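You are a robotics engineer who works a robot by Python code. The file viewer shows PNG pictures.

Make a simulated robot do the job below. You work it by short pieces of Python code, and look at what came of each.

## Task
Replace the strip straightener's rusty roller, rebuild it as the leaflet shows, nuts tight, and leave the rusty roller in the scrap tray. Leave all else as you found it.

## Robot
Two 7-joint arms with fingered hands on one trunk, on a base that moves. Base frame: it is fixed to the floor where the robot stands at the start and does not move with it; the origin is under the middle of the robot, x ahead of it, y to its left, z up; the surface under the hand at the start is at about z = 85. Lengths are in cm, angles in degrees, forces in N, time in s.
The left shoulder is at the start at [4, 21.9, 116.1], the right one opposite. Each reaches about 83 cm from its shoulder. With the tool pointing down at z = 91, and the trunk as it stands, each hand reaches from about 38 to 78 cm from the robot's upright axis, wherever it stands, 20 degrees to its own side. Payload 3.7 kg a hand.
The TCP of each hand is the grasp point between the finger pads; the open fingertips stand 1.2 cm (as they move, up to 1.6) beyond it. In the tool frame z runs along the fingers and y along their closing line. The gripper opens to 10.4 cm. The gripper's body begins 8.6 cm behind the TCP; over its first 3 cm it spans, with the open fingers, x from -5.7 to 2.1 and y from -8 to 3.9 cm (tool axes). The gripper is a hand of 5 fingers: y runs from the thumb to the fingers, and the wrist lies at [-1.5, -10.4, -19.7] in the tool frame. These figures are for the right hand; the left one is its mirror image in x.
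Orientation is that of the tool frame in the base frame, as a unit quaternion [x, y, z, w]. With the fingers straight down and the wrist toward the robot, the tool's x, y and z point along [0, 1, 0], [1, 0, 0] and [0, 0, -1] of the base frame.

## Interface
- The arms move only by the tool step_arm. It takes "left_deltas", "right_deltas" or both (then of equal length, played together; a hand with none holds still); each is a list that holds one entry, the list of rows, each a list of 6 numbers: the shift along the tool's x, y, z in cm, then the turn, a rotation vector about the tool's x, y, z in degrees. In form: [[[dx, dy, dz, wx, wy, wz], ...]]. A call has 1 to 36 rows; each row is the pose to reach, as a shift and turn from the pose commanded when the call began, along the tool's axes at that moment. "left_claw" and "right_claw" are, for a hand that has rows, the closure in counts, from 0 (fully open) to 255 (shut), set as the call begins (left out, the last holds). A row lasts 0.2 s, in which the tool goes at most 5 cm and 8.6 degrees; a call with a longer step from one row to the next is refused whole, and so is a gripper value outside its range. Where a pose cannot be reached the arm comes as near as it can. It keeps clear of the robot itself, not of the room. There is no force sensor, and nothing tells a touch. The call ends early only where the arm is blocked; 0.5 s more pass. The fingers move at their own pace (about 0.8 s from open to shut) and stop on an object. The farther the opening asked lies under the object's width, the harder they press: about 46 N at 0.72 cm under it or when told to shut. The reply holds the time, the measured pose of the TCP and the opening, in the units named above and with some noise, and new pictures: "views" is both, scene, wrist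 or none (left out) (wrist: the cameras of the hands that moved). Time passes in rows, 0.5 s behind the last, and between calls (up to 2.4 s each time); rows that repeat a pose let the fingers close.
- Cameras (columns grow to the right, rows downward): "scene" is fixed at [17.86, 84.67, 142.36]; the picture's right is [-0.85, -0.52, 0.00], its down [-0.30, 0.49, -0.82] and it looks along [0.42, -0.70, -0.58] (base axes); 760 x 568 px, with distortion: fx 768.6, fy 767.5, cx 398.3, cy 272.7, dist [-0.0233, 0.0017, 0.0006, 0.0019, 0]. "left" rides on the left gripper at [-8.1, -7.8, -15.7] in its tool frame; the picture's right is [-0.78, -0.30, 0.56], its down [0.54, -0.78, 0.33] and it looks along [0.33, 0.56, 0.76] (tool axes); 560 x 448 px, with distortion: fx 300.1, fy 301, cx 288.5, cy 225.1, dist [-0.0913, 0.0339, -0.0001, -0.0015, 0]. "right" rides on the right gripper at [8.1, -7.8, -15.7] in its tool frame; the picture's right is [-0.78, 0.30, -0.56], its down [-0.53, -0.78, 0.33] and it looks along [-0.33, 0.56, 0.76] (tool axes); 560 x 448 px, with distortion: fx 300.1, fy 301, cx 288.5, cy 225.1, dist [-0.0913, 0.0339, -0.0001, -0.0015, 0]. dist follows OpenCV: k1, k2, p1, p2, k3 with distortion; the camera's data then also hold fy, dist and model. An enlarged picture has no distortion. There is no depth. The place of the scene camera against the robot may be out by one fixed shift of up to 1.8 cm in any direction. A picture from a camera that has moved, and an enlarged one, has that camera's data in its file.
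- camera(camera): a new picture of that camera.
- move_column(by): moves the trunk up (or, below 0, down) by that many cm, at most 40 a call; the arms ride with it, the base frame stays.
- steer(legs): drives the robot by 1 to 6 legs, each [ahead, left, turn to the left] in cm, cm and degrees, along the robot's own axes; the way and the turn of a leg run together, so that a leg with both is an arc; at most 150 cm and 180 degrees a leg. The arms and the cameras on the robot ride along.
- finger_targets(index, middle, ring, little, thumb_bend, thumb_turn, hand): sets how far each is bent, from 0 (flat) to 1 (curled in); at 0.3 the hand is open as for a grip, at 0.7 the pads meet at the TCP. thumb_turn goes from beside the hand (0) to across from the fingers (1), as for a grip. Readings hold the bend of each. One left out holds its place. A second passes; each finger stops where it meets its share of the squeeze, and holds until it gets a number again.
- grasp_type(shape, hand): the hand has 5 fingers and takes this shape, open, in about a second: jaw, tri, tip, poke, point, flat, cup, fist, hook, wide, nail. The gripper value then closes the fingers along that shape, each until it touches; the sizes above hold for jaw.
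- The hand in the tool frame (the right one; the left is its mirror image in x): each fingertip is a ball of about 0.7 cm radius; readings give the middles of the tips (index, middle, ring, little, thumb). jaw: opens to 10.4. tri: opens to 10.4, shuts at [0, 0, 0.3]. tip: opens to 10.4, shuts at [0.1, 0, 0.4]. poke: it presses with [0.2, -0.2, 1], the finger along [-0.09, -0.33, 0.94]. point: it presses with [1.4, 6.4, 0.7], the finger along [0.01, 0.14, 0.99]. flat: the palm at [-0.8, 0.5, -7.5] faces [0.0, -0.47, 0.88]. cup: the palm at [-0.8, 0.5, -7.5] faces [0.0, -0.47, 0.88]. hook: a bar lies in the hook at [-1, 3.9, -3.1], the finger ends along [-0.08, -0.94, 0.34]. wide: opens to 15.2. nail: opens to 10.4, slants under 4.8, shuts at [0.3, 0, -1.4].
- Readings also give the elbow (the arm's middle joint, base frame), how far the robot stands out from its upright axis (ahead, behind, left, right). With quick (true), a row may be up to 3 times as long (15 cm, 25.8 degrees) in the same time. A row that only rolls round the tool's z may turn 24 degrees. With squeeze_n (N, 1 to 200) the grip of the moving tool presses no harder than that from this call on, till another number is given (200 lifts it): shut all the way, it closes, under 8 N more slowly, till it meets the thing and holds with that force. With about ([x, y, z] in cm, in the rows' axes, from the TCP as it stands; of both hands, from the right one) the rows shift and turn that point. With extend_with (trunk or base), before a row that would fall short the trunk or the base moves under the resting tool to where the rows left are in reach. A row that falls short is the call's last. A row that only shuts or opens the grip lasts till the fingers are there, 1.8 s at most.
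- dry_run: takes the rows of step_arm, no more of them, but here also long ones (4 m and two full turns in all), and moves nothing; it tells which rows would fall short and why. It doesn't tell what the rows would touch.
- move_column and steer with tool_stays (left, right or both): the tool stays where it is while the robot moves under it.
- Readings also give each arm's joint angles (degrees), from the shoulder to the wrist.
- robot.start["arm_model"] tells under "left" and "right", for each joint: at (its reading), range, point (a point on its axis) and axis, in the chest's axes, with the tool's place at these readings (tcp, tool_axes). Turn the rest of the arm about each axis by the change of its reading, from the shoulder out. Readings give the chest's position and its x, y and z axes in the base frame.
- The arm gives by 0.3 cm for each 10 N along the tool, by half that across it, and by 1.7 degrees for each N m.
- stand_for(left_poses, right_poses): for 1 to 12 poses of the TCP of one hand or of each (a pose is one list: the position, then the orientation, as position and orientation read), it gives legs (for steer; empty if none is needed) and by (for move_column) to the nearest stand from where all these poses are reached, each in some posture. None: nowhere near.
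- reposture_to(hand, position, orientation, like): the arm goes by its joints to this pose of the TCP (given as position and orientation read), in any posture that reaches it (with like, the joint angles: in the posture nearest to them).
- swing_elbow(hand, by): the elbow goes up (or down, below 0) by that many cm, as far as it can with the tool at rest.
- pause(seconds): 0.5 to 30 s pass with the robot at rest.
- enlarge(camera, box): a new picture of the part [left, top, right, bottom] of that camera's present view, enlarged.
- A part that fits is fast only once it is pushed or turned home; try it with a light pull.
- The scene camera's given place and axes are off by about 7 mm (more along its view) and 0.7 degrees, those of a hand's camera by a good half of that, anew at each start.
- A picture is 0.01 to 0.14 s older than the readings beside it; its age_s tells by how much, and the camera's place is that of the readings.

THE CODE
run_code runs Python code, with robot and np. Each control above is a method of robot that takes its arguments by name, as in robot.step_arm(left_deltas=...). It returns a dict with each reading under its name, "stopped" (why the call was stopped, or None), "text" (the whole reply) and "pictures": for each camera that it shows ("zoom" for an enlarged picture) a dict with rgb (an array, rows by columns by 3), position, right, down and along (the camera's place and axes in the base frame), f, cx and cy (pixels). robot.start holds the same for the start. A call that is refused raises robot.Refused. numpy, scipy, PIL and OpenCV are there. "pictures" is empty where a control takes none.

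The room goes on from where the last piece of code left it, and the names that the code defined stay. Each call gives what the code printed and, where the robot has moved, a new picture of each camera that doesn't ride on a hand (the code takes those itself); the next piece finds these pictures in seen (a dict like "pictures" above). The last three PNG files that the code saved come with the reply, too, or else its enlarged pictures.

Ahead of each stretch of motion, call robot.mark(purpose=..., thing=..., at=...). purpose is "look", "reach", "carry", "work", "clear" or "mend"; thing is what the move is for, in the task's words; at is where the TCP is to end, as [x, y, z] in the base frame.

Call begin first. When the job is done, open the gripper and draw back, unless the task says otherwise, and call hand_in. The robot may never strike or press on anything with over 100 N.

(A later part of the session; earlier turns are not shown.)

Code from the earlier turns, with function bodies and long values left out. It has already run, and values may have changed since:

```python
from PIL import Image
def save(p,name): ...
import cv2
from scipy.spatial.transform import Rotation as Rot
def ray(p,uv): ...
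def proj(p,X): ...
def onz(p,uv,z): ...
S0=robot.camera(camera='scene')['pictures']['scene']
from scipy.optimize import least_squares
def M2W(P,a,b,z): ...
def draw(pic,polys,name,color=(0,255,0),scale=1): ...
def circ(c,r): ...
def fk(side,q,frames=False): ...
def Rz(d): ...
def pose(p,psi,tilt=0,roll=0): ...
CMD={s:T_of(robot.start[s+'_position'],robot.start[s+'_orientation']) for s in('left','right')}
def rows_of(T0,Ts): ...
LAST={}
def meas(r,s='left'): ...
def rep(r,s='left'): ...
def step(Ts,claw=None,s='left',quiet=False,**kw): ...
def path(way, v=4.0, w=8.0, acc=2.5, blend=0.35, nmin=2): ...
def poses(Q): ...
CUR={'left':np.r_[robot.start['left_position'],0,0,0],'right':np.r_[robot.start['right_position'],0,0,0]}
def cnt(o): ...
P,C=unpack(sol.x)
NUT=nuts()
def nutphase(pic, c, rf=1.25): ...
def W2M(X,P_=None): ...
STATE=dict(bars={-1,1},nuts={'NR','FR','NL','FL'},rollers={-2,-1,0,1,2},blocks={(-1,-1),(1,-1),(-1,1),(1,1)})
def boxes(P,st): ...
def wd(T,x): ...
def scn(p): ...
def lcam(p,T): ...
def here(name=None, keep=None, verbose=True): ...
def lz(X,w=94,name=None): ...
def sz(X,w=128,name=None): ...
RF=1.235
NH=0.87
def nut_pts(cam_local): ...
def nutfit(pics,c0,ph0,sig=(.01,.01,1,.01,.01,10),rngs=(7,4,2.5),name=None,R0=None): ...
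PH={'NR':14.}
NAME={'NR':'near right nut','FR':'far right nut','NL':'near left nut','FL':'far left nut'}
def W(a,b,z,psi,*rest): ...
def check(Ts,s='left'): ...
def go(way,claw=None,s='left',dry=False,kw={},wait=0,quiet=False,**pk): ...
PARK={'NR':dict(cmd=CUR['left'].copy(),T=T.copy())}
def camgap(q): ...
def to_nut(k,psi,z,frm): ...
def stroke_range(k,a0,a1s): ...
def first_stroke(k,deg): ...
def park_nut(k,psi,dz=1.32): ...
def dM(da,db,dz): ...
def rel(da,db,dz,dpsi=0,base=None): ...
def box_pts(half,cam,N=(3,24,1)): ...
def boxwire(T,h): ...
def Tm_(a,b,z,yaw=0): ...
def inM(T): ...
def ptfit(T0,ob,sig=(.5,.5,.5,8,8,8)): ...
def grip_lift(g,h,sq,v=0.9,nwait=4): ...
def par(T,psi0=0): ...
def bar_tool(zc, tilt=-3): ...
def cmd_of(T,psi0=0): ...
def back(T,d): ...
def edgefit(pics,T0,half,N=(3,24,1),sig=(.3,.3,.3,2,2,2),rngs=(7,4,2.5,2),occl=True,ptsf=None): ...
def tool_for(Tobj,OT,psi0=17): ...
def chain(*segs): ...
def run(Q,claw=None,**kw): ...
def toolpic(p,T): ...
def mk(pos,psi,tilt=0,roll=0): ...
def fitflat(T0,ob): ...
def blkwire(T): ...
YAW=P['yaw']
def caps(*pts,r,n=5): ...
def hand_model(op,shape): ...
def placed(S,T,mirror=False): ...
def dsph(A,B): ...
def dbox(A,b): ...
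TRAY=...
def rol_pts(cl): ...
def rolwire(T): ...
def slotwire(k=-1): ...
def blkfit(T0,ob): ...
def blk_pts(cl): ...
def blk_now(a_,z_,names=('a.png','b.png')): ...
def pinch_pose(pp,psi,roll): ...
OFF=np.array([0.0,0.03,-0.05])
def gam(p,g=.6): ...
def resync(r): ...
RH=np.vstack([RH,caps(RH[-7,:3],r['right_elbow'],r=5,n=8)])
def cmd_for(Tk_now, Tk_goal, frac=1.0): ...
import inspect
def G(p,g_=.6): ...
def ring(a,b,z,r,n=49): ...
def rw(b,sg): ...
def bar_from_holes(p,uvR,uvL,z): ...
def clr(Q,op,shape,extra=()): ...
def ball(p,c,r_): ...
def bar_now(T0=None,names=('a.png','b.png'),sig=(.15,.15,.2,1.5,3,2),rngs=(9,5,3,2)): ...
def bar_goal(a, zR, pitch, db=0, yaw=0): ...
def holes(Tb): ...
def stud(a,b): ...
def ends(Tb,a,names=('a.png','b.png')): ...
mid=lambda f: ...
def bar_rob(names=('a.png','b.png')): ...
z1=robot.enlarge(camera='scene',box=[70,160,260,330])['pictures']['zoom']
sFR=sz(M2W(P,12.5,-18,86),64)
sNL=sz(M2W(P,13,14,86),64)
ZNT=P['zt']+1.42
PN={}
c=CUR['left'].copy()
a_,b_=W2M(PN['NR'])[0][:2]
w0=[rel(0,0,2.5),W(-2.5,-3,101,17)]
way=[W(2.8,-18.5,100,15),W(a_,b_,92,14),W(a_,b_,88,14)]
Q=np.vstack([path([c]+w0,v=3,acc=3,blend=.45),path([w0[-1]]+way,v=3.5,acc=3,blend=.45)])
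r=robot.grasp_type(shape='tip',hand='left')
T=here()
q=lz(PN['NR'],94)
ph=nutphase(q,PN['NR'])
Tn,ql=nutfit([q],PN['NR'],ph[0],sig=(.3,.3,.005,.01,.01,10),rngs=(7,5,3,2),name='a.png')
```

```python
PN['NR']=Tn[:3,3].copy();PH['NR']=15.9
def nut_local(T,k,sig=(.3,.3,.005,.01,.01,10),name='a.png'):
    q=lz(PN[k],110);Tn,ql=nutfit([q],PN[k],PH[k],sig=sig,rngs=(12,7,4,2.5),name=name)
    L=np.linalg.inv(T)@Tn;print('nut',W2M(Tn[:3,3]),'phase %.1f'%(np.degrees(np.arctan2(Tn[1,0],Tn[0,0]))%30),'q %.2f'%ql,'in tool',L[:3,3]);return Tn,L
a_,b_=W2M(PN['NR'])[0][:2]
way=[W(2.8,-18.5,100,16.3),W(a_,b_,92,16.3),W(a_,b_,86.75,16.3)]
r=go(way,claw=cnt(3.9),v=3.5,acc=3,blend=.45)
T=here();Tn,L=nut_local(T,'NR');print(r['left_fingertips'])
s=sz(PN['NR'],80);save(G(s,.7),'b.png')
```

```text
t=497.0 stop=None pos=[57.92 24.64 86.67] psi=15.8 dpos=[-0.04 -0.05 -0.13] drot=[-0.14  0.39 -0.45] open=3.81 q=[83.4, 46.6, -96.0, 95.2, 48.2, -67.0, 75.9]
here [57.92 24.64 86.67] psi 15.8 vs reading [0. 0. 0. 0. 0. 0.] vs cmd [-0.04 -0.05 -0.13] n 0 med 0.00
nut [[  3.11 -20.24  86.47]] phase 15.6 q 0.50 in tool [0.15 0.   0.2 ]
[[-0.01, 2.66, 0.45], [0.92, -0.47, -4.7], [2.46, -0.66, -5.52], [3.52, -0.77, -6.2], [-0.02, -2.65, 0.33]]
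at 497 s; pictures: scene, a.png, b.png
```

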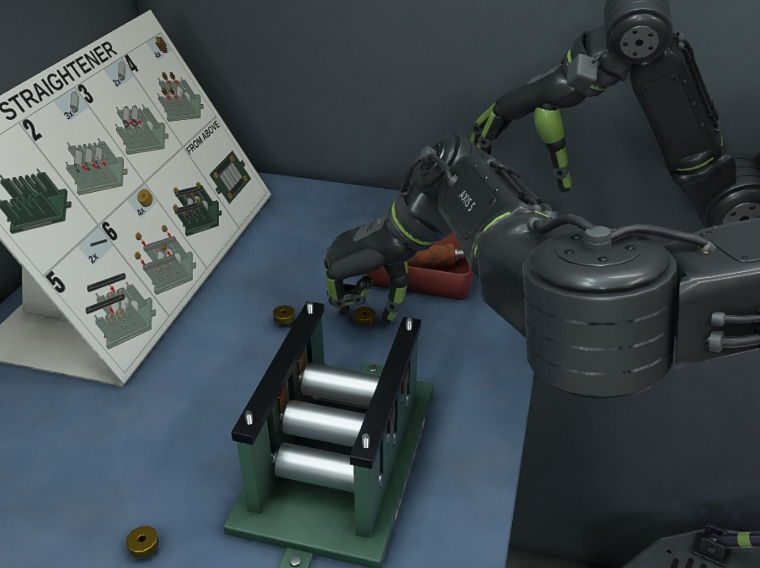

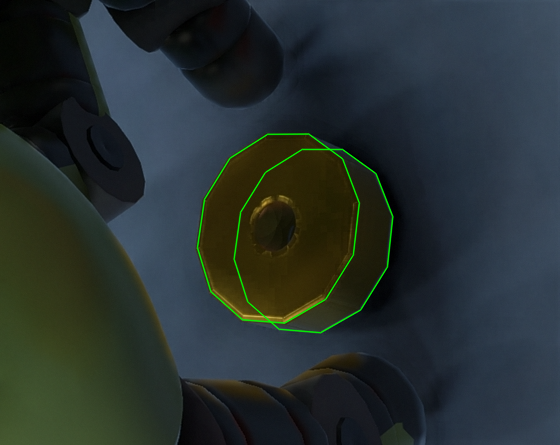

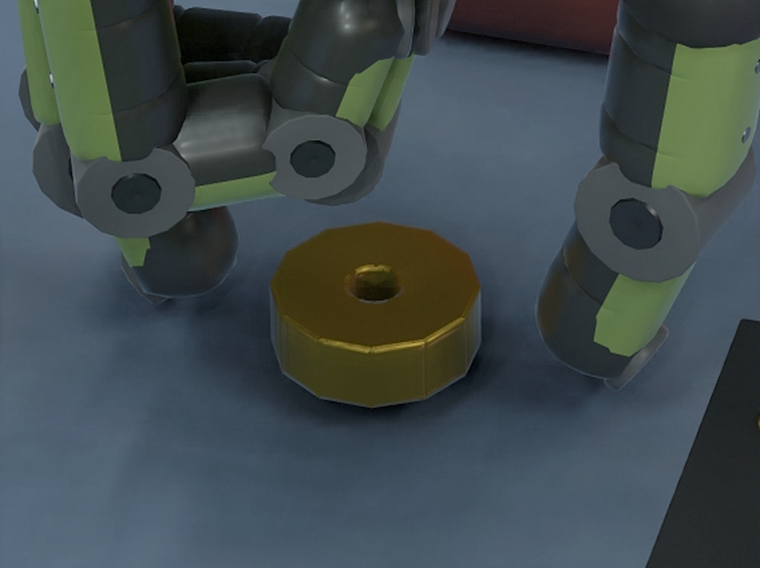

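```python
def tool_shift(dx,dy,dz,dpsi=0):
    c=CUR['left'];return [*(c[:3]+CMD['left'][:3,:3]@[dx,dy,dz]),c[3]+dpsi,c[4],c[5]]
r=go([tool_shift(.13,0,.24)],v=.3)
r=step([CMD['left']],255,squeeze_n=20)
T=here();Tn,L=nut_local(T,'NR');print(r['left_fingertips'])
s=sz(PN['NR'],80);save(G(s,.7),'b.png')
```

```text
t=497.7 stop=stopped in row 2 (right hand): the arm was blocked; the commanded pose is now the measured one pos=[57.95 24.7  86.76] psi=15.8 dpos=[ 0.03 -0.11  0.2 ] drot=[-0.14  0.39 -0.45] open=3.81 q=[83.4, 46.7, -96.0, 95.2, 48.3, -67.0, 75.8]
time_s: 497.7
left_position: [57.95, 24.7, 86.76]
left_orientation: [0.603, 0.798, -0.003, -0.002]
left_opening: 3.81
left_shape: tip
left_bend: [0.54, 0.93, 0.95, 0.96, 0.56, 1.0]
left_fingertips: [[-0.01, 2.66, 0.45], [0.92, -0.47, -4.7], [2.46, -0.66, -5.52], [3.52, -0.77, -6.2], [-0.02, -2.65, 0.33]]
left_joint angles: [83.4, 46.7, -96.0, 95.2, 48.3, -67.0, 75.8]
left_elbow: [27.17, 43.28, 112.32]
right_position: [49.22, 3.47, 97.95]
right_orientation: [0.707, 0.707, -0.001, 0.0]
right_opening: 10.36
right_shape: jaw
right_bend: [0.3, 0.3, 0.3, 0.3, 0.3, 0.97]
right_fingertips: [[0.51, 5.79, 0.28], [-1.1, 5.9, 0.46], [-2.77, 5.88, -0.06], [-4.35, 5.76, -1.89], [-0.01, -5.98, 0.22]]
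right_joint angles: [43.5, -18.8, -30.1, 100.8, -14.3, -115.5, 26.7]
right_elbow: [25.84, -10.85, 94.72]
left joints allow a turn about the tool's z of: [130.0, -120.0]
trunk travel left (down, up): [-38.7, 8.4]
robot x, y, heading: [0.34, -0.27, -0.0]
stands out: [63.1, 35.1, 50.8, 28.5]
chest position: [0.32, 0.1, 115.0]
chest axes: [[1.0, 0.0, -0.0025], [0.0, 1.0, -0.0018], [0.0025, 0.0018, 1.0]]
stopped in row 2 (right hand): the arm was blocked; the commanded pose is now the measured one
Traceback (most recent call last):
  File "code157", line 4, in <module>
    r=go([tool_shift(.13,0,.24)],v=.3)
  File "code36", line 14, in go
    if r['stopped'] or 'out of reach' in r['text']: raise RuntimeError('stopped')
                                                    ^^^^^^^^^^^^^^^^^^^^^^^^^^^^^
RuntimeError: stopped
at 498 s; pictures: scene
```

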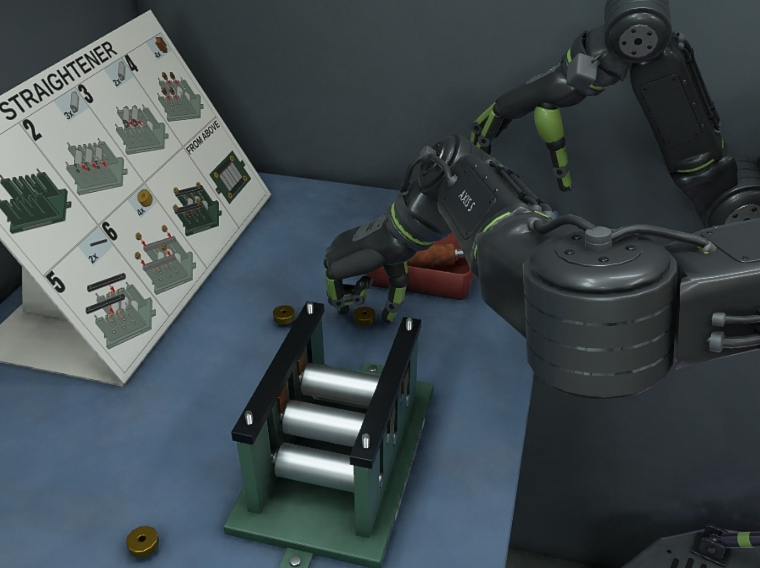

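```python
am=robot.start['arm_model']['right'];print(am if not isinstance(am,dict) else {k:v for k,v in am.items()})
print(robot.start['right_position'],robot.start['right_joint angles'],robot.start['right_elbow'],robot.start['chest position'])
z1=robot.enlarge(camera='scene',box=[400,0,760,270])['pictures']['zoom'];save(G(z1,.6),'a.png')
rc=robot.camera(camera='right')['pictures']['right'];save(G(rc,.6),'b.png')
lc=robot.camera(camera='left')['pictures']['left'];save(G(lc,.6),'c.png')
print(robot.dry_run(left_deltas=[[[0,0,0,0,0,0]]])['text'][:1500])
```

```text
{'at': [43.49, -16.08, -32.63, 100.75, -10.8, -114.67, 30.29], 'range': [[-66.0, 170.0], [-23.0, 147.0], [-147.0, 147.0], [2.0, 144.0], [-164.0, 164.0], [-115.0, 115.0], [-172.0, 172.0]], 'point': [[3.87, -15.34, 0.03], [3.87, -22.2, 0.01], [10.17, -19.54, -6.61], [25.89, -12.32, -20.68], [30.89, -7.31, -14.22], [38.35, 1.75, 1.86], [41.67, 1.77, -2.53]], 'axis': [[0.0, -1.0, -0.0024], [-0.7247, 0.0017, -0.6891], [0.6621, 0.2788, -0.6956], [0.5515, -0.8097, 0.2005], [0.375, 0.4554, 0.8075], [0.4022, -0.8647, 0.3009], [0.6026, 0.0026, -0.7981]], 'slides': [False, False, False, False, False, False, False], 'tcp': [48.82, 3.32, -17.85], 'tool_axes': [[0.0003, 1.0, 0.0035], [1.0, -0.0004, 0.0009], [0.0009, 0.0035, -1.0]]}
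[49.03, 3.8, 97.97] [43.5, -16.1, -32.6, 100.7, -10.8, -114.7, 30.3] [25.94, -12.27, 95.32] [0.09, 0.27, 116.05]
every row is in reach
left fingertips at the last pose, as now bent (base frame): [[60.6, 25.3, 86.3], [57.4, 25.3, 91.4], [56.6, 26.8, 92.2], [56.2, 27.8, 92.9], [55.4, 23.8, 86.4]]
at 498 s; pictures: scene, a.png, b.png, c.png
```

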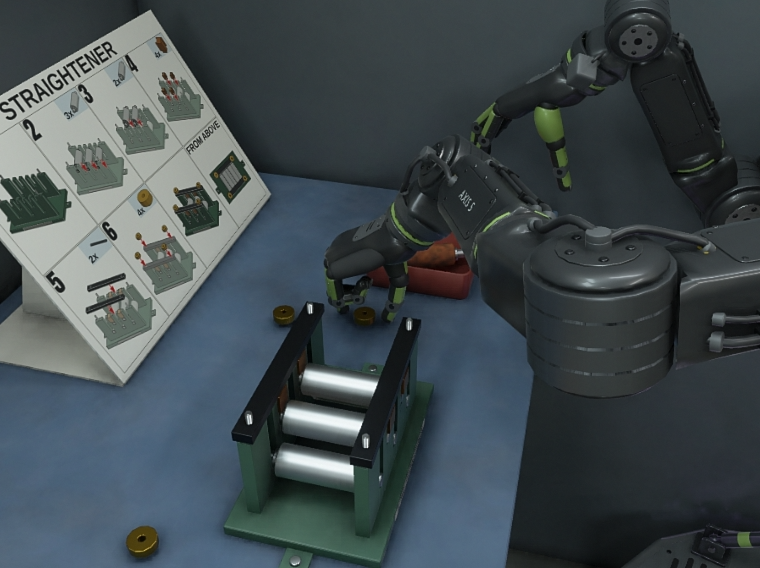

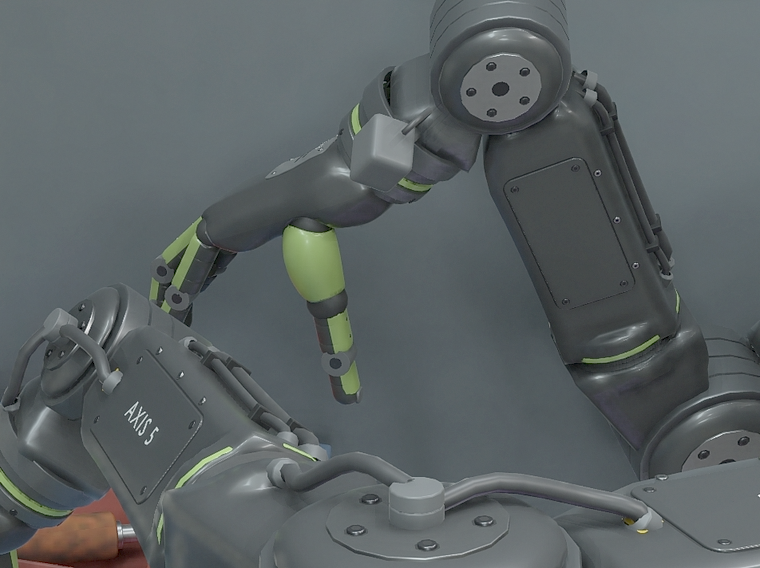

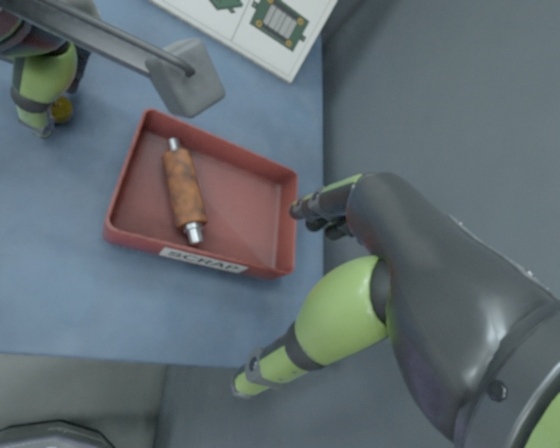

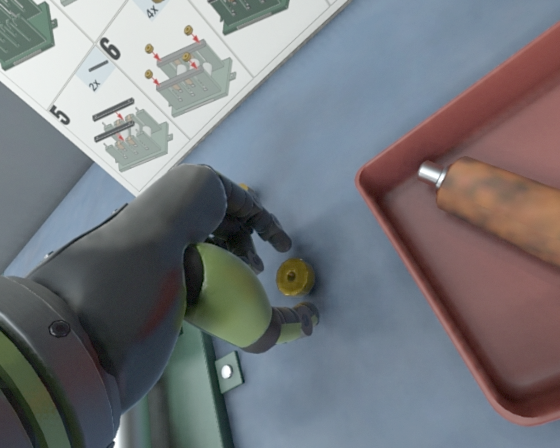

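```python
r=LAST['r'];resync(r)
Tr=meas(r,'right');ax=np.array([0.4022,-0.8647,0.3009]);pt=np.array(r['chest position'])+[38.35,1.75,1.86+1.0]
def rrow(f):
    R=Rot.from_rotvec(np.radians(5*f)*ax).as_matrix();d=R@(Tr[:3,3]-pt)+pt-Tr[:3,3]-np.array([0,0,.8*f])
    return [*(Tr[:3,:3].T@d),*(Tr[:3,:3].T@ax*5*f)]
T=here();Tn,L=nut_local(T,'NR')
gl=tool_shift(L[0,3]-.02,L[1,3],.26);Q=path([CUR['left'],gl],v=.12);fs=np.linspace(0,1,len(Q)+1)[1:];fs=3*fs**2-2*fs**3
print(len(Q),np.round(rrow(1),2))
rows_r=[[float(v) for v in rrow(f)] for f in fs]
print(robot.dry_run(right_deltas=[rows_r])['text'].split('\n')[0])
r=robot.step_arm(left_deltas=[rows_of(CMD['left'],poses(Q))],right_deltas=[rows_r]);LAST['r']=r;CMD['left']=poses(Q)[-1].copy();CUR['left']=Q[-1].copy();rep(r)
print(r['right_position'],r['right_joint angles'],r['right_elbow'],r['chest position'])
T=here();Tn,L=nut_local(T,'NR')
```

```text
resync [ 0.07 -0.22  0.15]
here [57.95 24.7  86.76] psi 15.8 vs reading [0. 0. 0. 0. 0. 0.] vs cmd [-0.04  0.11  0.05] n 0 med 0.00
nut [[  3.15 -20.25  86.47]] phase 16.4 q 0.41 in tool [ 0.09 -0.01  0.29]
5 [ 0.98  1.41 -0.13 -4.33  2.01 -1.5 ]
every row is in reach
t=499.9 stop=None pos=[57.9  24.46 86.42] psi=15.8 dpos=[-0.06 -0.2  -0.03] drot=[-0.14  0.39 -0.45] open=3.81 q=[83.0, 46.7, -96.1, 95.1, 47.9, -66.7, 76.1]
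[50.54, 4.46, 98.19] [46.2, -12.9, -35.6, 100.9, -5.9, -111.2, 34.9] [27.2, -13.87, 95.13] [0.32, 0.09, 115.06]
here [57.9  24.46 86.42] psi 15.8 vs reading [0. 0. 0. 0. 0. 0.] vs cmd [-0.06 -0.2  -0.03] n 0 med 0.00
nut [[  3.04 -20.43  86.47]] phase 16.2 q 0.40 in tool [ 0.13  0.   -0.05]
at 500 s; pictures: scene, a.png
```

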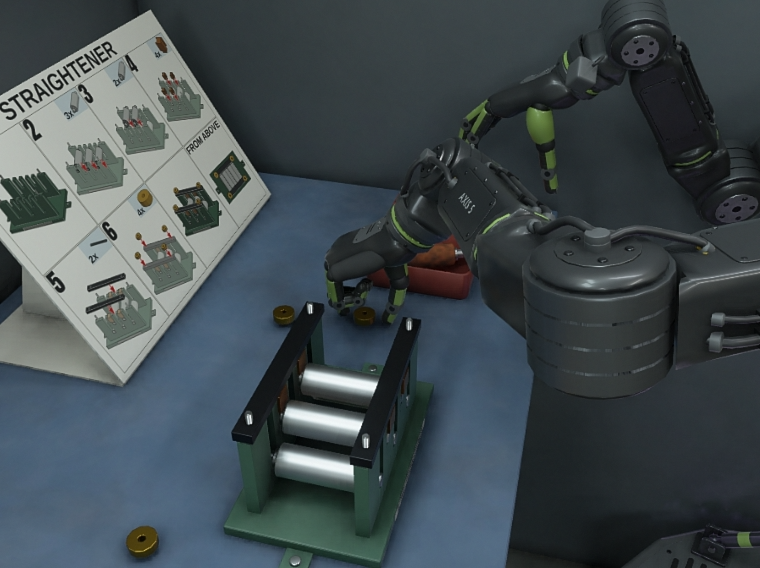

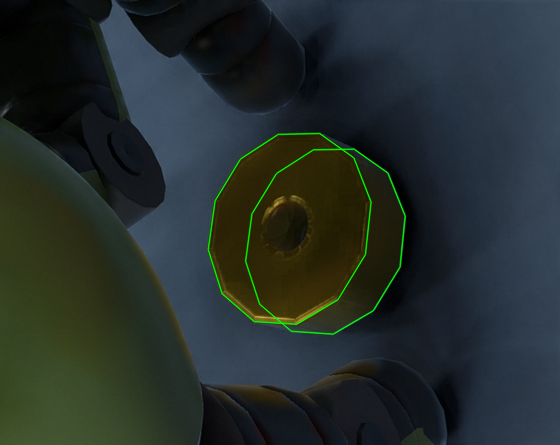

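```python
for uv,z in(((323,100),85.05),((323,330),85.05),((165,372),0),((146,440),0)):
    X_=onz(rc,uv,z);print(uv,X_,W2M(X_))
print('elbow now',W2M(np.array(r['right_elbow'])),'start',W2M(np.array(robot.start['right_elbow'])))
z1=robot.enlarge(camera='scene',box=[560,80,760,280])['pictures']['zoom'];save(G(z1,.5),'a.png')
```

```text
(323, 100) [88.5   1.33 85.05] [[ 25.2  -51.87  85.05]]
(323, 330) [52.43 -9.94 85.05] [[-12.59 -51.68  85.05]]
(165, 372) [ 45.02 -15.34   0.  ] [[-21.3  -54.59   0.  ]]
(146, 440) [ 25.74 -19.35   0.  ] [[-40.88 -52.57   0.  ]]
elbow now [[-37.83 -47.79  95.13]] start [[-38.55 -45.88  95.32]]
at 500 s; pictures: a.png
```

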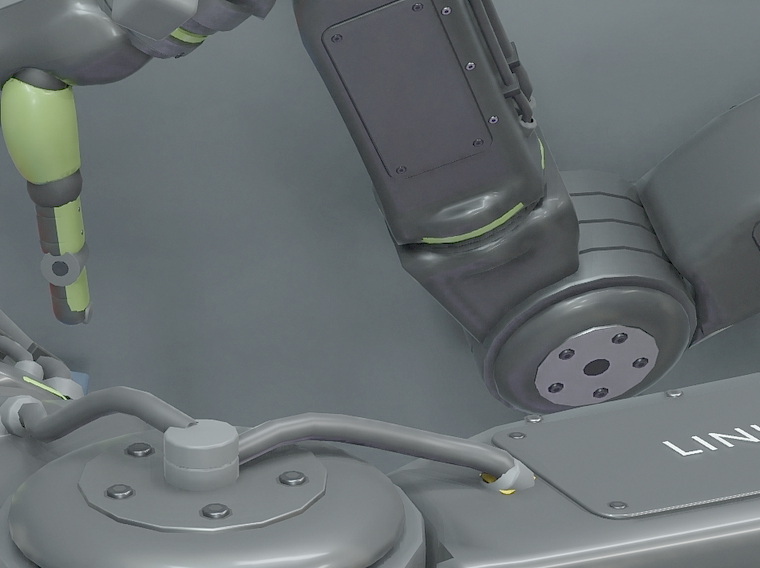

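```python
rc=robot.camera(camera='right')['pictures']['right'];save(G(rc,.5),'a.png')
z2=robot.enlarge(camera='right',box=[0,260,300,448])['pictures']['zoom'];save(G(z2,.45),'b.png')
print(r['right_position'],r['stands out'])
```

```text
[50.54, 4.46, 98.19] [63.0, 35.1, 50.7, 28.2]
at 500 s; pictures: a.png, b.png
```

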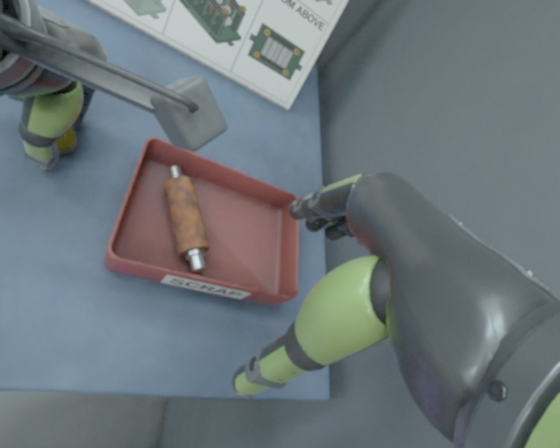

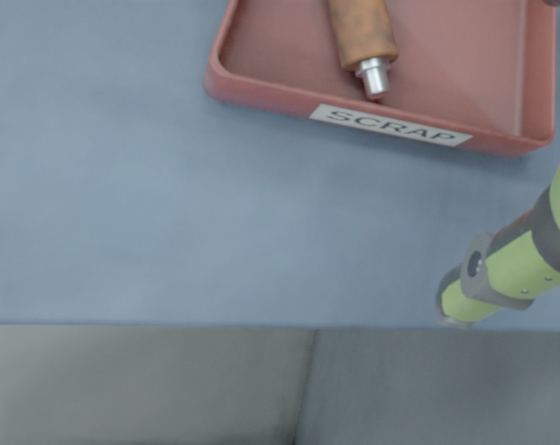

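```python
for uv in((316,332),(295,442)):
    X_=onz(z2,uv,0);print(uv,X_,W2M(X_))
for uv in((318,70),(329,395)):
    X_=onz(rc,uv,85.05);print(uv,X_,W2M(X_))
for uv in((345,15),(322,58)):
    o,d=ray(rc,uv);print('corner line',uv,[W2M(o+d*t)[0].round(1) for t in(60,70,80,90)])
```

```text
(316, 332) [ 46.48 -15.28   0.  ] [[-19.89 -54.97   0.  ]]
(295, 442) [ 31.76 -20.12   0.  ] [[-35.38 -55.12   0.  ]]
(318, 70) [104.56   6.35  85.05] [[ 42.02 -51.95  85.05]]
(329, 395) [ 48.4  -11.12  85.05] [[-16.8  -51.59  85.05]]
corner line (345, 15) [array([ 37.6, -47.6,  97.7]), array([ 46.7, -51. ,  95. ]), array([ 55.7, -54.4,  92.4]), array([ 64.8, -57.7,  89.8])]
corner line (322, 58) [array([ 34.9, -48.1,  90.7]), array([ 43.5, -51.6,  86.9]), array([ 52.1, -55. ,  83.2]), array([ 60.7, -58.5,  79.4])]
at 500 s; pictures: none, as the robot has not moved
```

```python
sc=scn(robot.camera(camera='scene')['pictures']['scene'])
L_=[]
for side in('left','right'):
    Tq,pts,axs=fk(side,r[side+'_joint angles'],True);e=pts[3];ax_=axs[3];print(side,e,r[side+'_elbow'],ax_)
    u=np.cross(ax_,[1,0,0]);u/=np.linalg.norm(u);v=np.cross(ax_,u);t=np.linspace(0,2*np.pi,41)
    for h,col in((-5,(255,0,0)),(0,(0,255,0)),(5,(0,128,255))):
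        C=e+ax_*h+4.3*(np.outer(np.cos(t),u)+np.outer(np.sin(t),v));L_.append((C,col))
        if side=='right': print(h,W2M(C)[:,1].min())
draw(G(sc,.6),L_,'a.png',scale=2);0
```

```text
left [26.88 43.36 -2.84] [27.16, 43.58, 112.0] [-0.2   0.08 -0.98]
right [ 27.15 -13.93 -19.99] [27.2, -13.87, 95.13] [ 0.53 -0.79  0.29]
-5 -44.94639626414947
0 -49.53467548884811
5 -54.12295471354674
at 500 s; pictures: a.png
```

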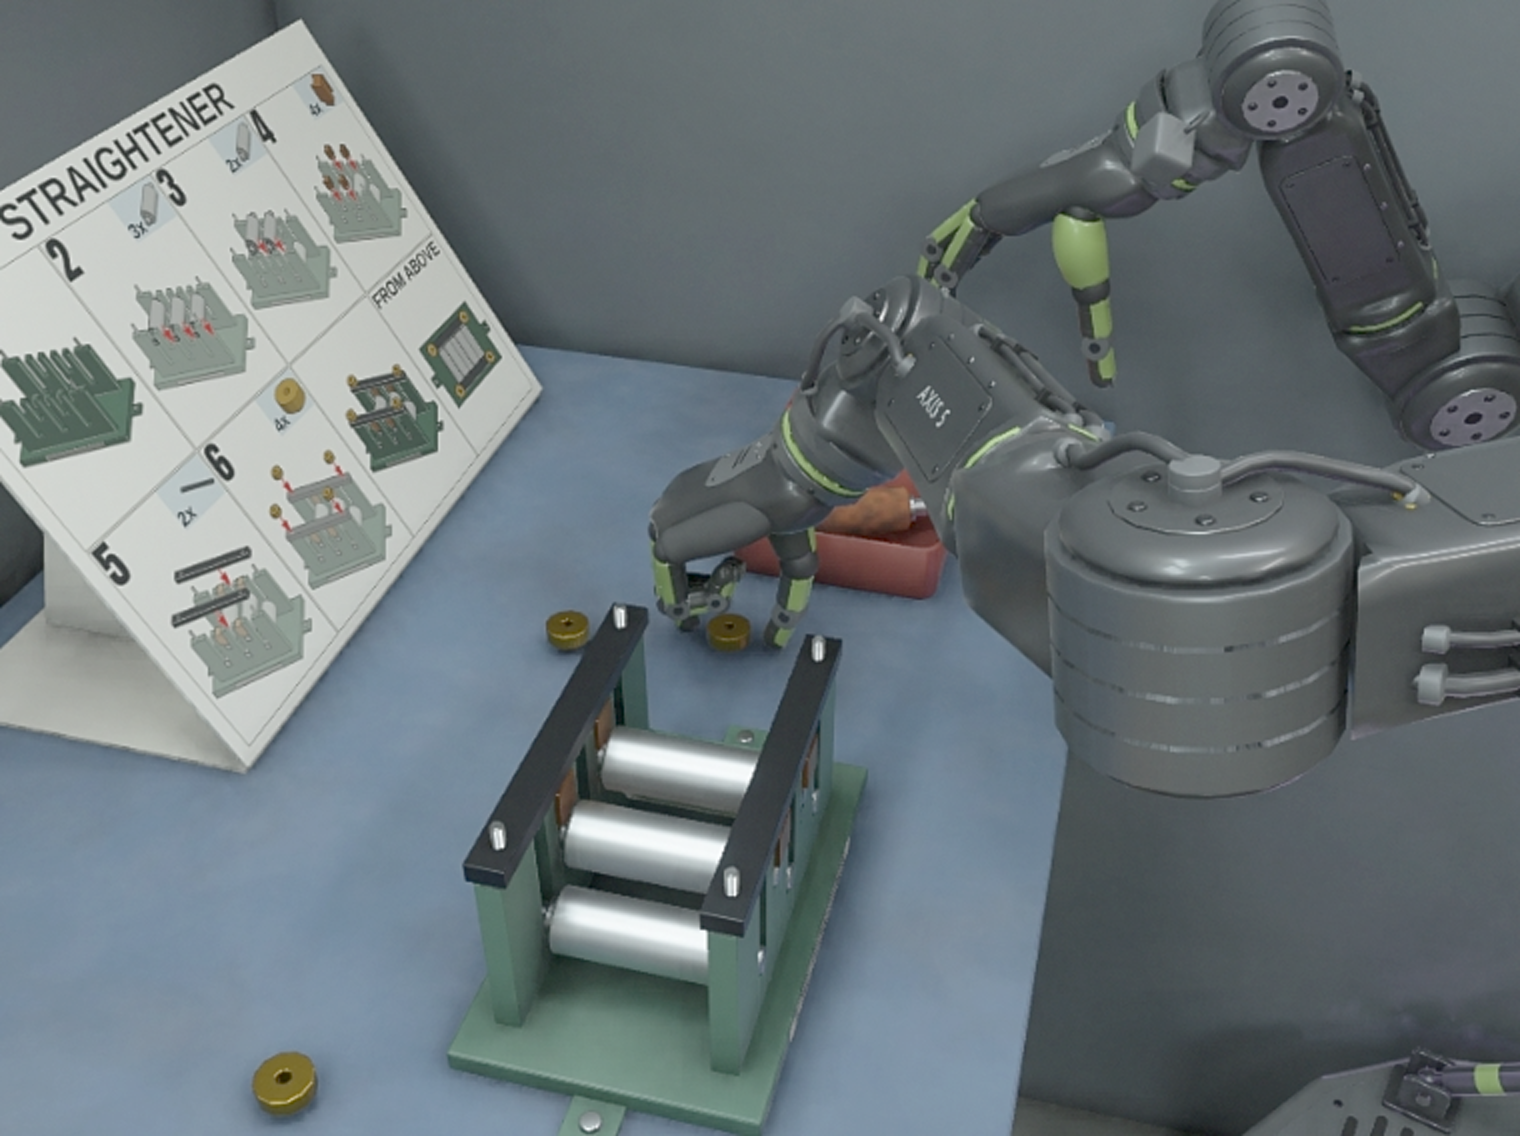

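```python
zr=scn(robot.enlarge(camera='scene',box=[640,130,760,240])['pictures']['zoom'])
L_=[]
for side in('left','right'):
    Tq,pts,axs=fk(side,r[side+'_joint angles'],True);e=np.array(r[side+'_elbow']);ax_=axs[3]
    u=np.cross(ax_,[1,0,0]);u/=np.linalg.norm(u);v=np.cross(ax_,u);t=np.linspace(0,2*np.pi,41)
    for h,col in((-5,(255,0,0)),(0,(0,255,0)),(5,(0,128,255))):
        C=e+ax_*h+4.3*(np.outer(np.cos(t),u)+np.outer(np.sin(t),v));L_.append((C,col))
draw(G(sc,.6),L_,'a.png',scale=1.5);draw(G(zr,.5),L_,'b.png')
for uv in((512,551),(620,566)):
    print(W2M(onz(sc,uv,0)))
```

```text
[[-18.29 -55.23   0.  ]]
[[-40.68 -57.13   0.  ]]
at 500 s; pictures: a.png, b.png
```

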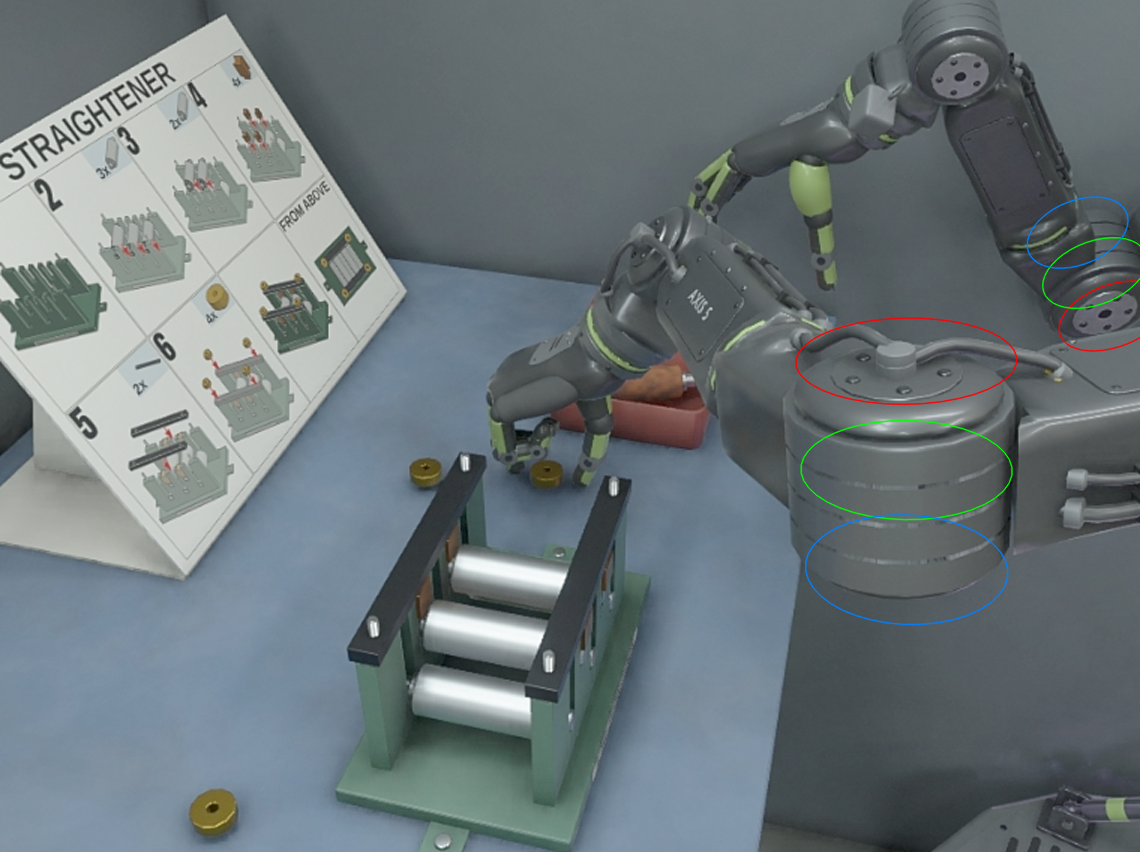

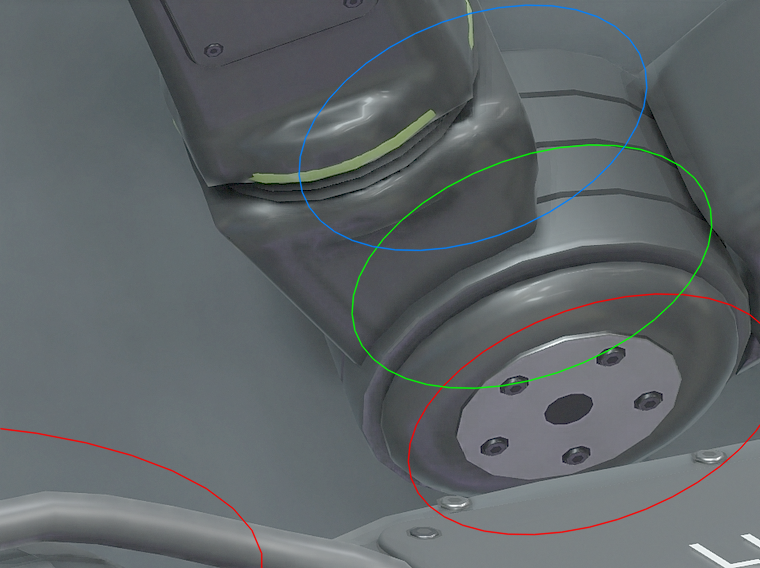

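```python
robot.mark(purpose='reach',thing=NAME['NR'],at=[float(v) for v in PN['NR']])
r=step([CMD['left']],255,squeeze_n=20)
T=here();Tn,L=nut_local(T,'NR');print(r['left_fingertips'],r['right_joint angles'],W2M(np.array(r['right_elbow'])))
s=sz(PN['NR'],80);save(G(s,.7),'b.png')
```

```text
t=501.4 stop=None pos=[57.89 24.47 86.4 ] psi=15.8 dpos=[-0.07 -0.19 -0.05] drot=[-0.14  0.39 -0.45] open=1.95 q=[83.0, 46.7, -96.1, 95.1, 47.9, -66.7, 76.1]
here [57.89 24.47 86.4 ] psi 15.8 vs reading [0. 0. 0. 0. 0. 0.] vs cmd [-0.07 -0.19 -0.05] n 0 med 0.00
nut [[  2.93 -20.34  86.47]] phase 9.8 q 0.54 in tool [ 0.2  -0.11 -0.07]
[[-0.12, 1.45, 0.41], [0.87, -0.4, -5.23], [2.47, -0.69, -6.05], [3.65, -0.68, -6.57], [0.21, -1.74, 0.22]] [46.2, -12.9, -35.7, 100.9, -6.0, -111.2, 34.9] [[-37.83 -47.79  95.13]]
at 501 s; pictures: scene, a.png, b.png
```

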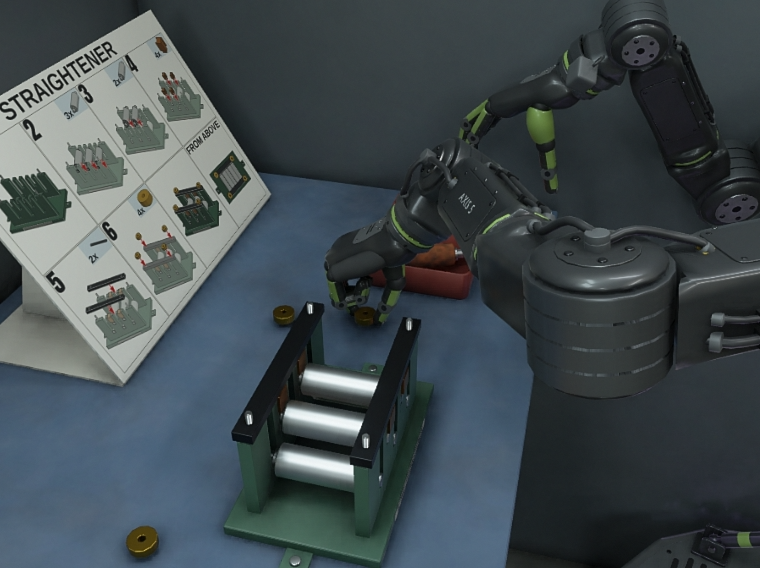

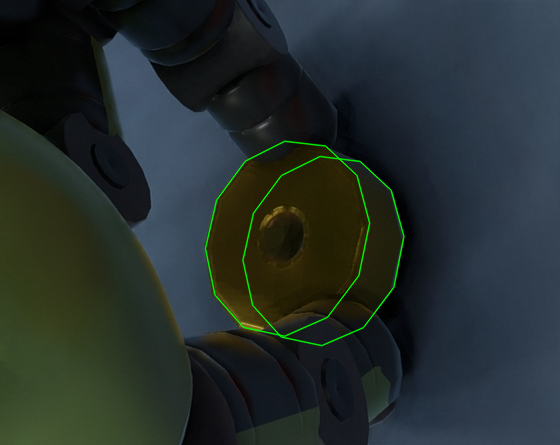

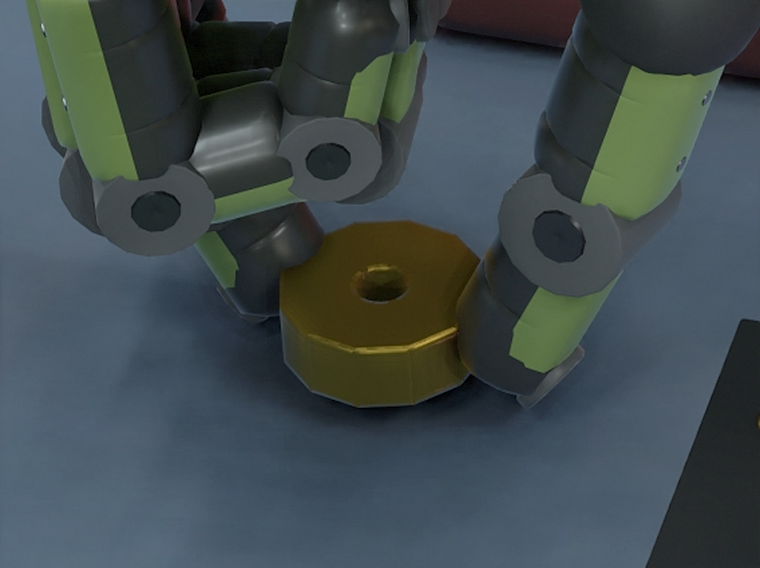

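```python
Tr_old=meas(robot.start,'right');Tr_new=meas(r,'right');Dm_=Tr_new@np.linalg.inv(Tr_old)
if 'RH0' not in globals(): RH0=RH.copy()
RH=np.c_[RH0[:,:3]@Dm_[:3,:3].T+Dm_[:3,3],RH0[:,3]]
NT=L.copy();NT[:3,3]=[.17,-.11,-.02]
def nut_goal(k,z,psi):
    R=pose([0,0,0],psi)[:3,:3];return [*(np.r_[NUT[k][:2],z]-R@NT[:3,3]-OFF),psi,0,0]
c=CUR['left'].copy();gN=nut_goal('NR',98.8,46)
way=[rel(0,0,2),rel(-.5,1.5,14.3,dpsi=15),[gN[0],gN[1],101.3,44],gN]
Q=path([c]+way,v=3,acc=3,blend=.45)
for qq,d in zip(Q,clr(Q,2.3,'tip')): print(W2M(qq[:3])[0].round(1),round(qq[3]),d, round(dsph(placed(hand_model(2.3,'tip'),pose(qq[:3],*qq[3:])),RH),1))
go(way,dry=True,v=3,acc=3,blend=.45)
for a1 in(88,92,96):
    Ts=poses(Q[::2])+[pose(gN[:3]-np.array([0,0,1.3]),a) for a in np.r_[np.linspace(46,-58,7),np.linspace(-58,a1,10)[1:],np.linspace(a1,-58,10)[1:]]]
    print(a1,check(Ts)[1][:200])
print([round(dsph(placed(hand_model(3.9,'tip'),pose(np.r_[NUT['NR'][:2],97.4],a)),RH),1) for a in range(-58,100,15)])
```

```text
[  3.1 -20.4  86.9] 16 (np.float64(5.56), ('bar', 1)) 6.4
[  3.1 -20.4  88.3] 17 (np.float64(5.66), ('bar', 1)) 5.9
[  3.1 -20.1  90.7] 19 (np.float64(5.86), ('bar', 1)) 5.6
[  2.9 -19.8  93.5] 22 (np.float64(5.96), ('bar', 1)) 5.1
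[  2.8 -19.4  96.2] 26 (np.float64(6.83), ('bar', 1)) 4.9
[  2.2 -18.4  98.8] 30 (np.float64(8.01), ('bar', 1)) 5.2
[  1.1 -16.5 100.5] 34 (np.float64(7.43), ('bar', 1)) 6.0
[ -0.4 -14.2 101. ] 37 (np.float64(6.23), ('bar', 1)) 6.8
[ -2.  -11.8 101.1] 39 (np.float64(5.2), ('bar', -1)) 7.4
[ -3.5  -9.5 101.2] 42 (np.float64(3.84), 2) 7.7
[ -4.7  -7.7 100.7] 44 (np.float64(2.89), 2) 8.1
[-4.7 -7.6 99.3] 46 (np.float64(1.64), 2) 7.9
[-4.7 -7.6 98.8] 46 (np.float64(1.26), 2) 7.9
13 every row is in reach
88 every row is in reach
92 every row is in reach
96 every row is in reach
[np.float64(18.8), np.float64(18.7), np.float64(15.7), np.float64(12.7), np.float64(10.0), np.float64(8.0), np.float64(7.2), np.float64(8.0), np.float64(6.9), np.float64(5.7), np.float64(5.7)]
at 501 s; pictures: scene
```

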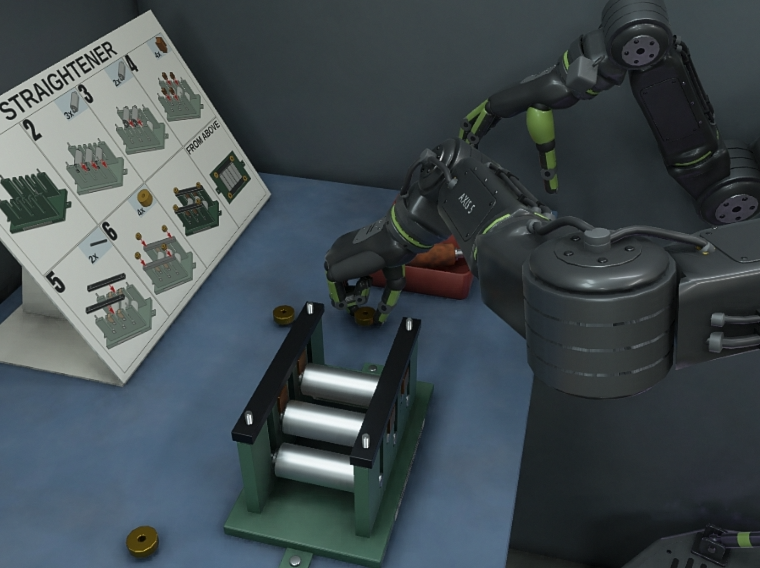

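```python
robot.mark(purpose='carry',thing=NAME['NR'],at=[*map(float,NUT['NR'][:2]),97.85])
r=go(way,v=3,acc=3,blend=.45)
T=here();T0=T@NT;print(W2M(T0[:3,3]),r['left_fingertips'])
q=lz(T0[:3,3]-[0,0,1],110);s=sz(T0[:3,3]-[0,0,1],70)
def nutwire(Tn):
    an=np.radians(15+30*np.arange(13));pl=np.c_[RF/np.cos(np.radians(15))*np.c_[np.cos(an),np.sin(an)],0*an];t=np.linspace(0,2*np.pi,25);ci=np.c_[np.cos(t),np.sin(t),0*t]
    f=lambda X:X@Tn[:3,:3].T+Tn[:3,3]
    return [f(pl),f(pl-[0,0,NH]),(f(ci*.42),(255,0,0))]
def studw(k):
    a_,b_=W2M(NUT[k])[0][:2];return [(w_,(0,255,255)) for w_ in[circ(M2W(P,a_,b_,96.02),.29),[M2W(P,a_,b_,96.02),M2W(P,a_,b_,98.8)],circ(M2W(P,a_,b_,97),.175)]]
draw(G(s,.6),nutwire(T0)+studw('NR'),'a.png');draw(G(q,.6),nutwire(T0)+studw('NR'),'b.png');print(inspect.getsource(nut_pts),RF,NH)
```

```text
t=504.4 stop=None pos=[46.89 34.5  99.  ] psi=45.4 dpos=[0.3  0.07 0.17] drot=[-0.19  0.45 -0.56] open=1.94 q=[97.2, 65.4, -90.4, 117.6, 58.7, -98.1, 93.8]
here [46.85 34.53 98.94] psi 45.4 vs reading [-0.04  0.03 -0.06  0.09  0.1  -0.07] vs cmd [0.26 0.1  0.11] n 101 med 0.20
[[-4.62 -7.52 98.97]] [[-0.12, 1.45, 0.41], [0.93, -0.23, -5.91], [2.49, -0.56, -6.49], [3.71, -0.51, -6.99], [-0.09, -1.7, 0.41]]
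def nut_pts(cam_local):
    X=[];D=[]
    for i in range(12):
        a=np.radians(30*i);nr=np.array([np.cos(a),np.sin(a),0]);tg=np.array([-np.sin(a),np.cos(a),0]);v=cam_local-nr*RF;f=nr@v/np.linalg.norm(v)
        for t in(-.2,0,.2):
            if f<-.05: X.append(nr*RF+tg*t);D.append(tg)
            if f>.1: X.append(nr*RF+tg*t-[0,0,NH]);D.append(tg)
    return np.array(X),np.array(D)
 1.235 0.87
at 504 s; pictures: scene, a.png, b.png
```

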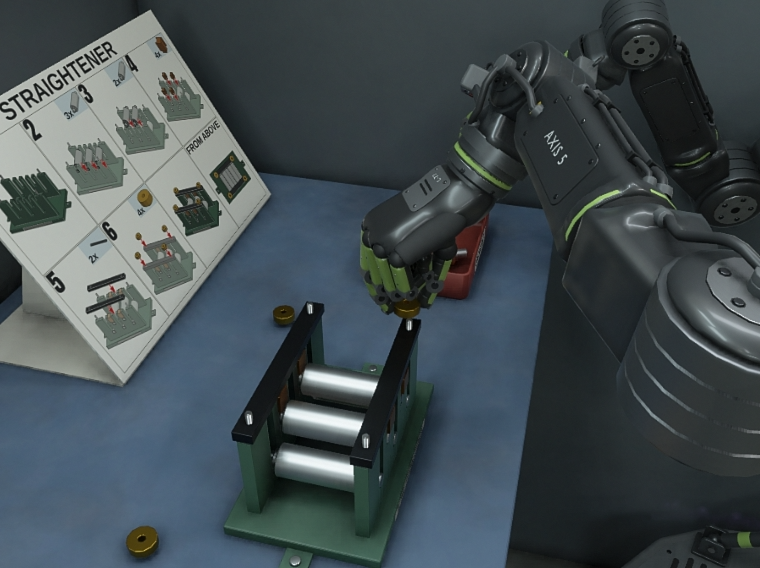

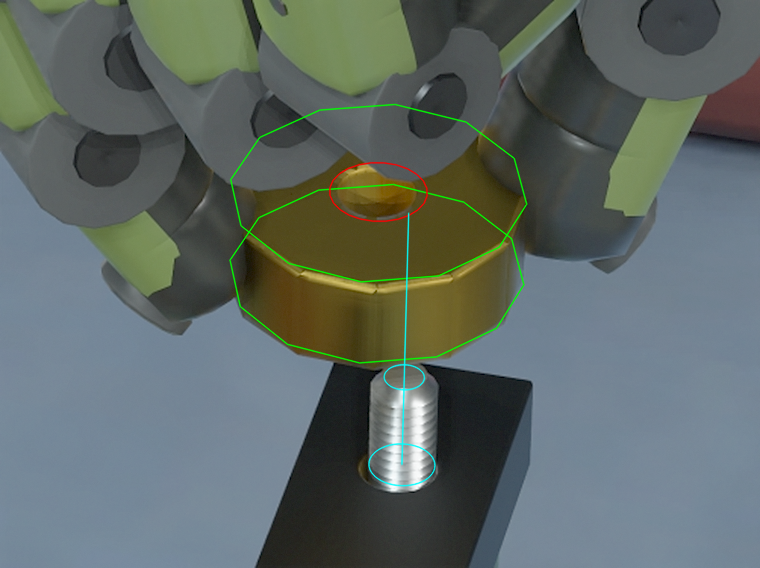

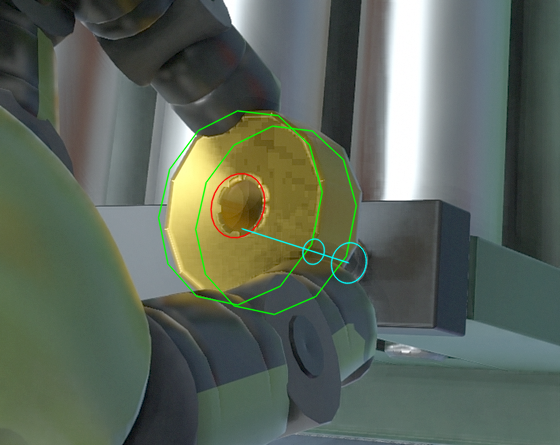

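```python
def goldness(I): 
    I=I.astype(float);return (I[...,0]-I[...,2])/(I.sum(-1)+30)
def hidden(p,X,T,grow=.08):
    S=placed(hand_model(2.3,'tip'),T);o=np.array(p['position']);D=X-o;Ln=np.linalg.norm(D,axis=1);D=D/Ln[:,None]
    t=(S[:,:3]-o)@D.T;d=np.linalg.norm((S[:,None,:3]-o)-t[...,None]*D[None],axis=2)
    return ((d<S[:,3:4]+grow)&(t<Ln[None]+.6)).any(0)
def nut6(pics,T0,T,sig=(.3,.3,.3,3,3,8),rngs=(.25,.15,.08,.06),names=('a.png','b.png'),k=None,hand=True):
    x=np.zeros(6);sig=np.array(sig,float);rr=.03
    for rng in rngs:
        Tn=wd(T0,x);E=[]
        for p in pics:
            cl=np.linalg.inv(Tn)[:3]@np.r_[p['position'],1];Xl=[];Dl=[];Nl=[]
            for i in range(12):
                a=np.radians(30*i);nr=np.array([np.cos(a),np.sin(a),0]);tg=np.array([-np.sin(a),np.cos(a),0]);v=cl-nr*RF;f=nr@v/np.linalg.norm(v)
                for t in(-.22,-.11,0,.11,.22):
                    if f<-.03: Xl.append(nr*(RF-rr/2)+tg*t-[0,0,rr/2]);Dl.append(tg)
                    if f>.05: Xl.append(nr*(RF-rr/2)+tg*t-[0,0,NH-rr/2]);Dl.append(tg)
                a2=np.radians(30*i+30);n2=np.array([np.cos(a2),np.sin(a2),0]);f2=n2@(cl-n2*RF)
                if f*f2<0:
                    am_=a+np.radians(15)
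                    for z in(.2,.35,.5,.65): Xl.append(np.array([np.cos(am_),np.sin(am_),0])*(RF/np.cos(np.radians(15))-.003)-[0,0,z]);Dl.append(np.array([0,0,1.]))
            Xl=np.array(Xl);Dl=np.array(Dl);Xw=Xl@Tn[:3,:3].T+Tn[:3,3]
            ok=~hidden(p,Xw,T) if hand else np.ones(len(Xw),bool)
            Xl,Dl,Xw=Xl[ok],Dl[ok],Xw[ok]
            if not len(Xl): continue
            uv=proj(p,Xw);tg=proj(p,Xw+.01*Dl@Tn[:3,:3].T)-uv;tg/=np.linalg.norm(tg,axis=1)[:,None];nr=np.c_[-tg[:,1],tg[:,0]]
            c0=proj(p,(Tn@[0,0,-NH/2,1])[:3])[0];nr*=np.sign(((uv-c0)*nr).sum(1))[:,None]
            sc_=p['f']/np.linalg.norm(cl);R=rng*sc_;ts=np.arange(-R-3,R+3.01,.5)
            pts=uv[:,None,None]+nr[:,None,None]*ts[None,:,None,None]+tg[:,None,None]*np.array([-2,0,2.])[None,None,:,None]
            im=cv2.GaussianBlur(np.ascontiguousarray(p['rgb']).astype(np.float32),(0,0),.8)
            I=cv2.remap(im,pts[...,0].reshape(len(uv),-1).astype(np.float32),pts[...,1].reshape(len(uv),-1).astype(np.float32),cv2.INTER_LINEAR).reshape(len(uv),len(ts),3,3).mean(2)
            gd=goldness(I);g1=(gd[:,:-6]-gd[:,6:]);g2=np.linalg.norm(I[:,:-6]-I[:,6:],axis=2)/(I[:,3:-3].sum(2)+30)
            gg=np.clip(g1,0,1)+.7*g2*(g1>-.01);j=gg.argmax(1);gm=gg.max(1);tt=ts[3:-3]
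            w_=np.maximum(gg-.7*gm[:,None],0)*(np.abs(np.arange(len(tt))[None]-j[:,None])<8);te=(w_*tt).sum(1)/np.maximum(w_.sum(1),1e-9)
            kk=gm>.05;E.append((p,Xl[kk],(uv+nr*te[:,None])[kk],nr[kk],np.clip(gm[kk]/.15,.3,1)/(sc_*max(.012,rng/6))))
        def f(x):
            Tn=wd(T0,x);r_=np.concatenate([w*((proj(p,Xl@Tn[:3,:3].T+Tn[:3,3])-e)*nr).sum(1) for p,Xl,e,nr,w in E]);return np.r_[r_/(1+r_*r_)**.35,x/sig]
        x=least_squares(f,x).x
    Tn=wd(T0,x);r_=f(x)[:-6];ax=Tn[:3,2]@Rz(YAW)
    for (p,Xl,e,nr,w),nm in zip(E,names):
        im=draw(G(p,.6),nutwire(Tn)+(studw(k) if k else []),nm)
        for u,v in e: cv2.circle(im,(int(round(u)),int(round(v))),1,(255,0,255),-1)
        Image.fromarray(im).save(nm)
    top=W2M(Tn[:3,3])[0];bot=W2M((Tn@[0,0,-1.42,1])[:3])[0]
    off=(bot-W2M(NUT[k])[0])[:2] if k else None
    print(f"nut top {top} mouth off {off} z {bot[2]:.2f} lean(a,b) {np.degrees(ax[:2])} phase {np.degrees(np.arctan2(Tn[1,0],Tn[0,0]))%30:.1f} n {[len(e[1]) for e in E]} q {np.mean(np.abs(r_)<1):.2f}")
    return Tn
Tn=nut6([s,q],T0,T,k='NR');L=np.linalg.inv(T)@Tn;print(L[:3,3])
```

```text
nut top [-4.62 -7.43 98.97] mouth off [0.28 0.05] z 97.55 lean(a,b) [-0.01  1.06] phase 14.1 n [28] q 0.86
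[ 0.24 -0.07 -0.02]
at 504 s; pictures: a.png
```

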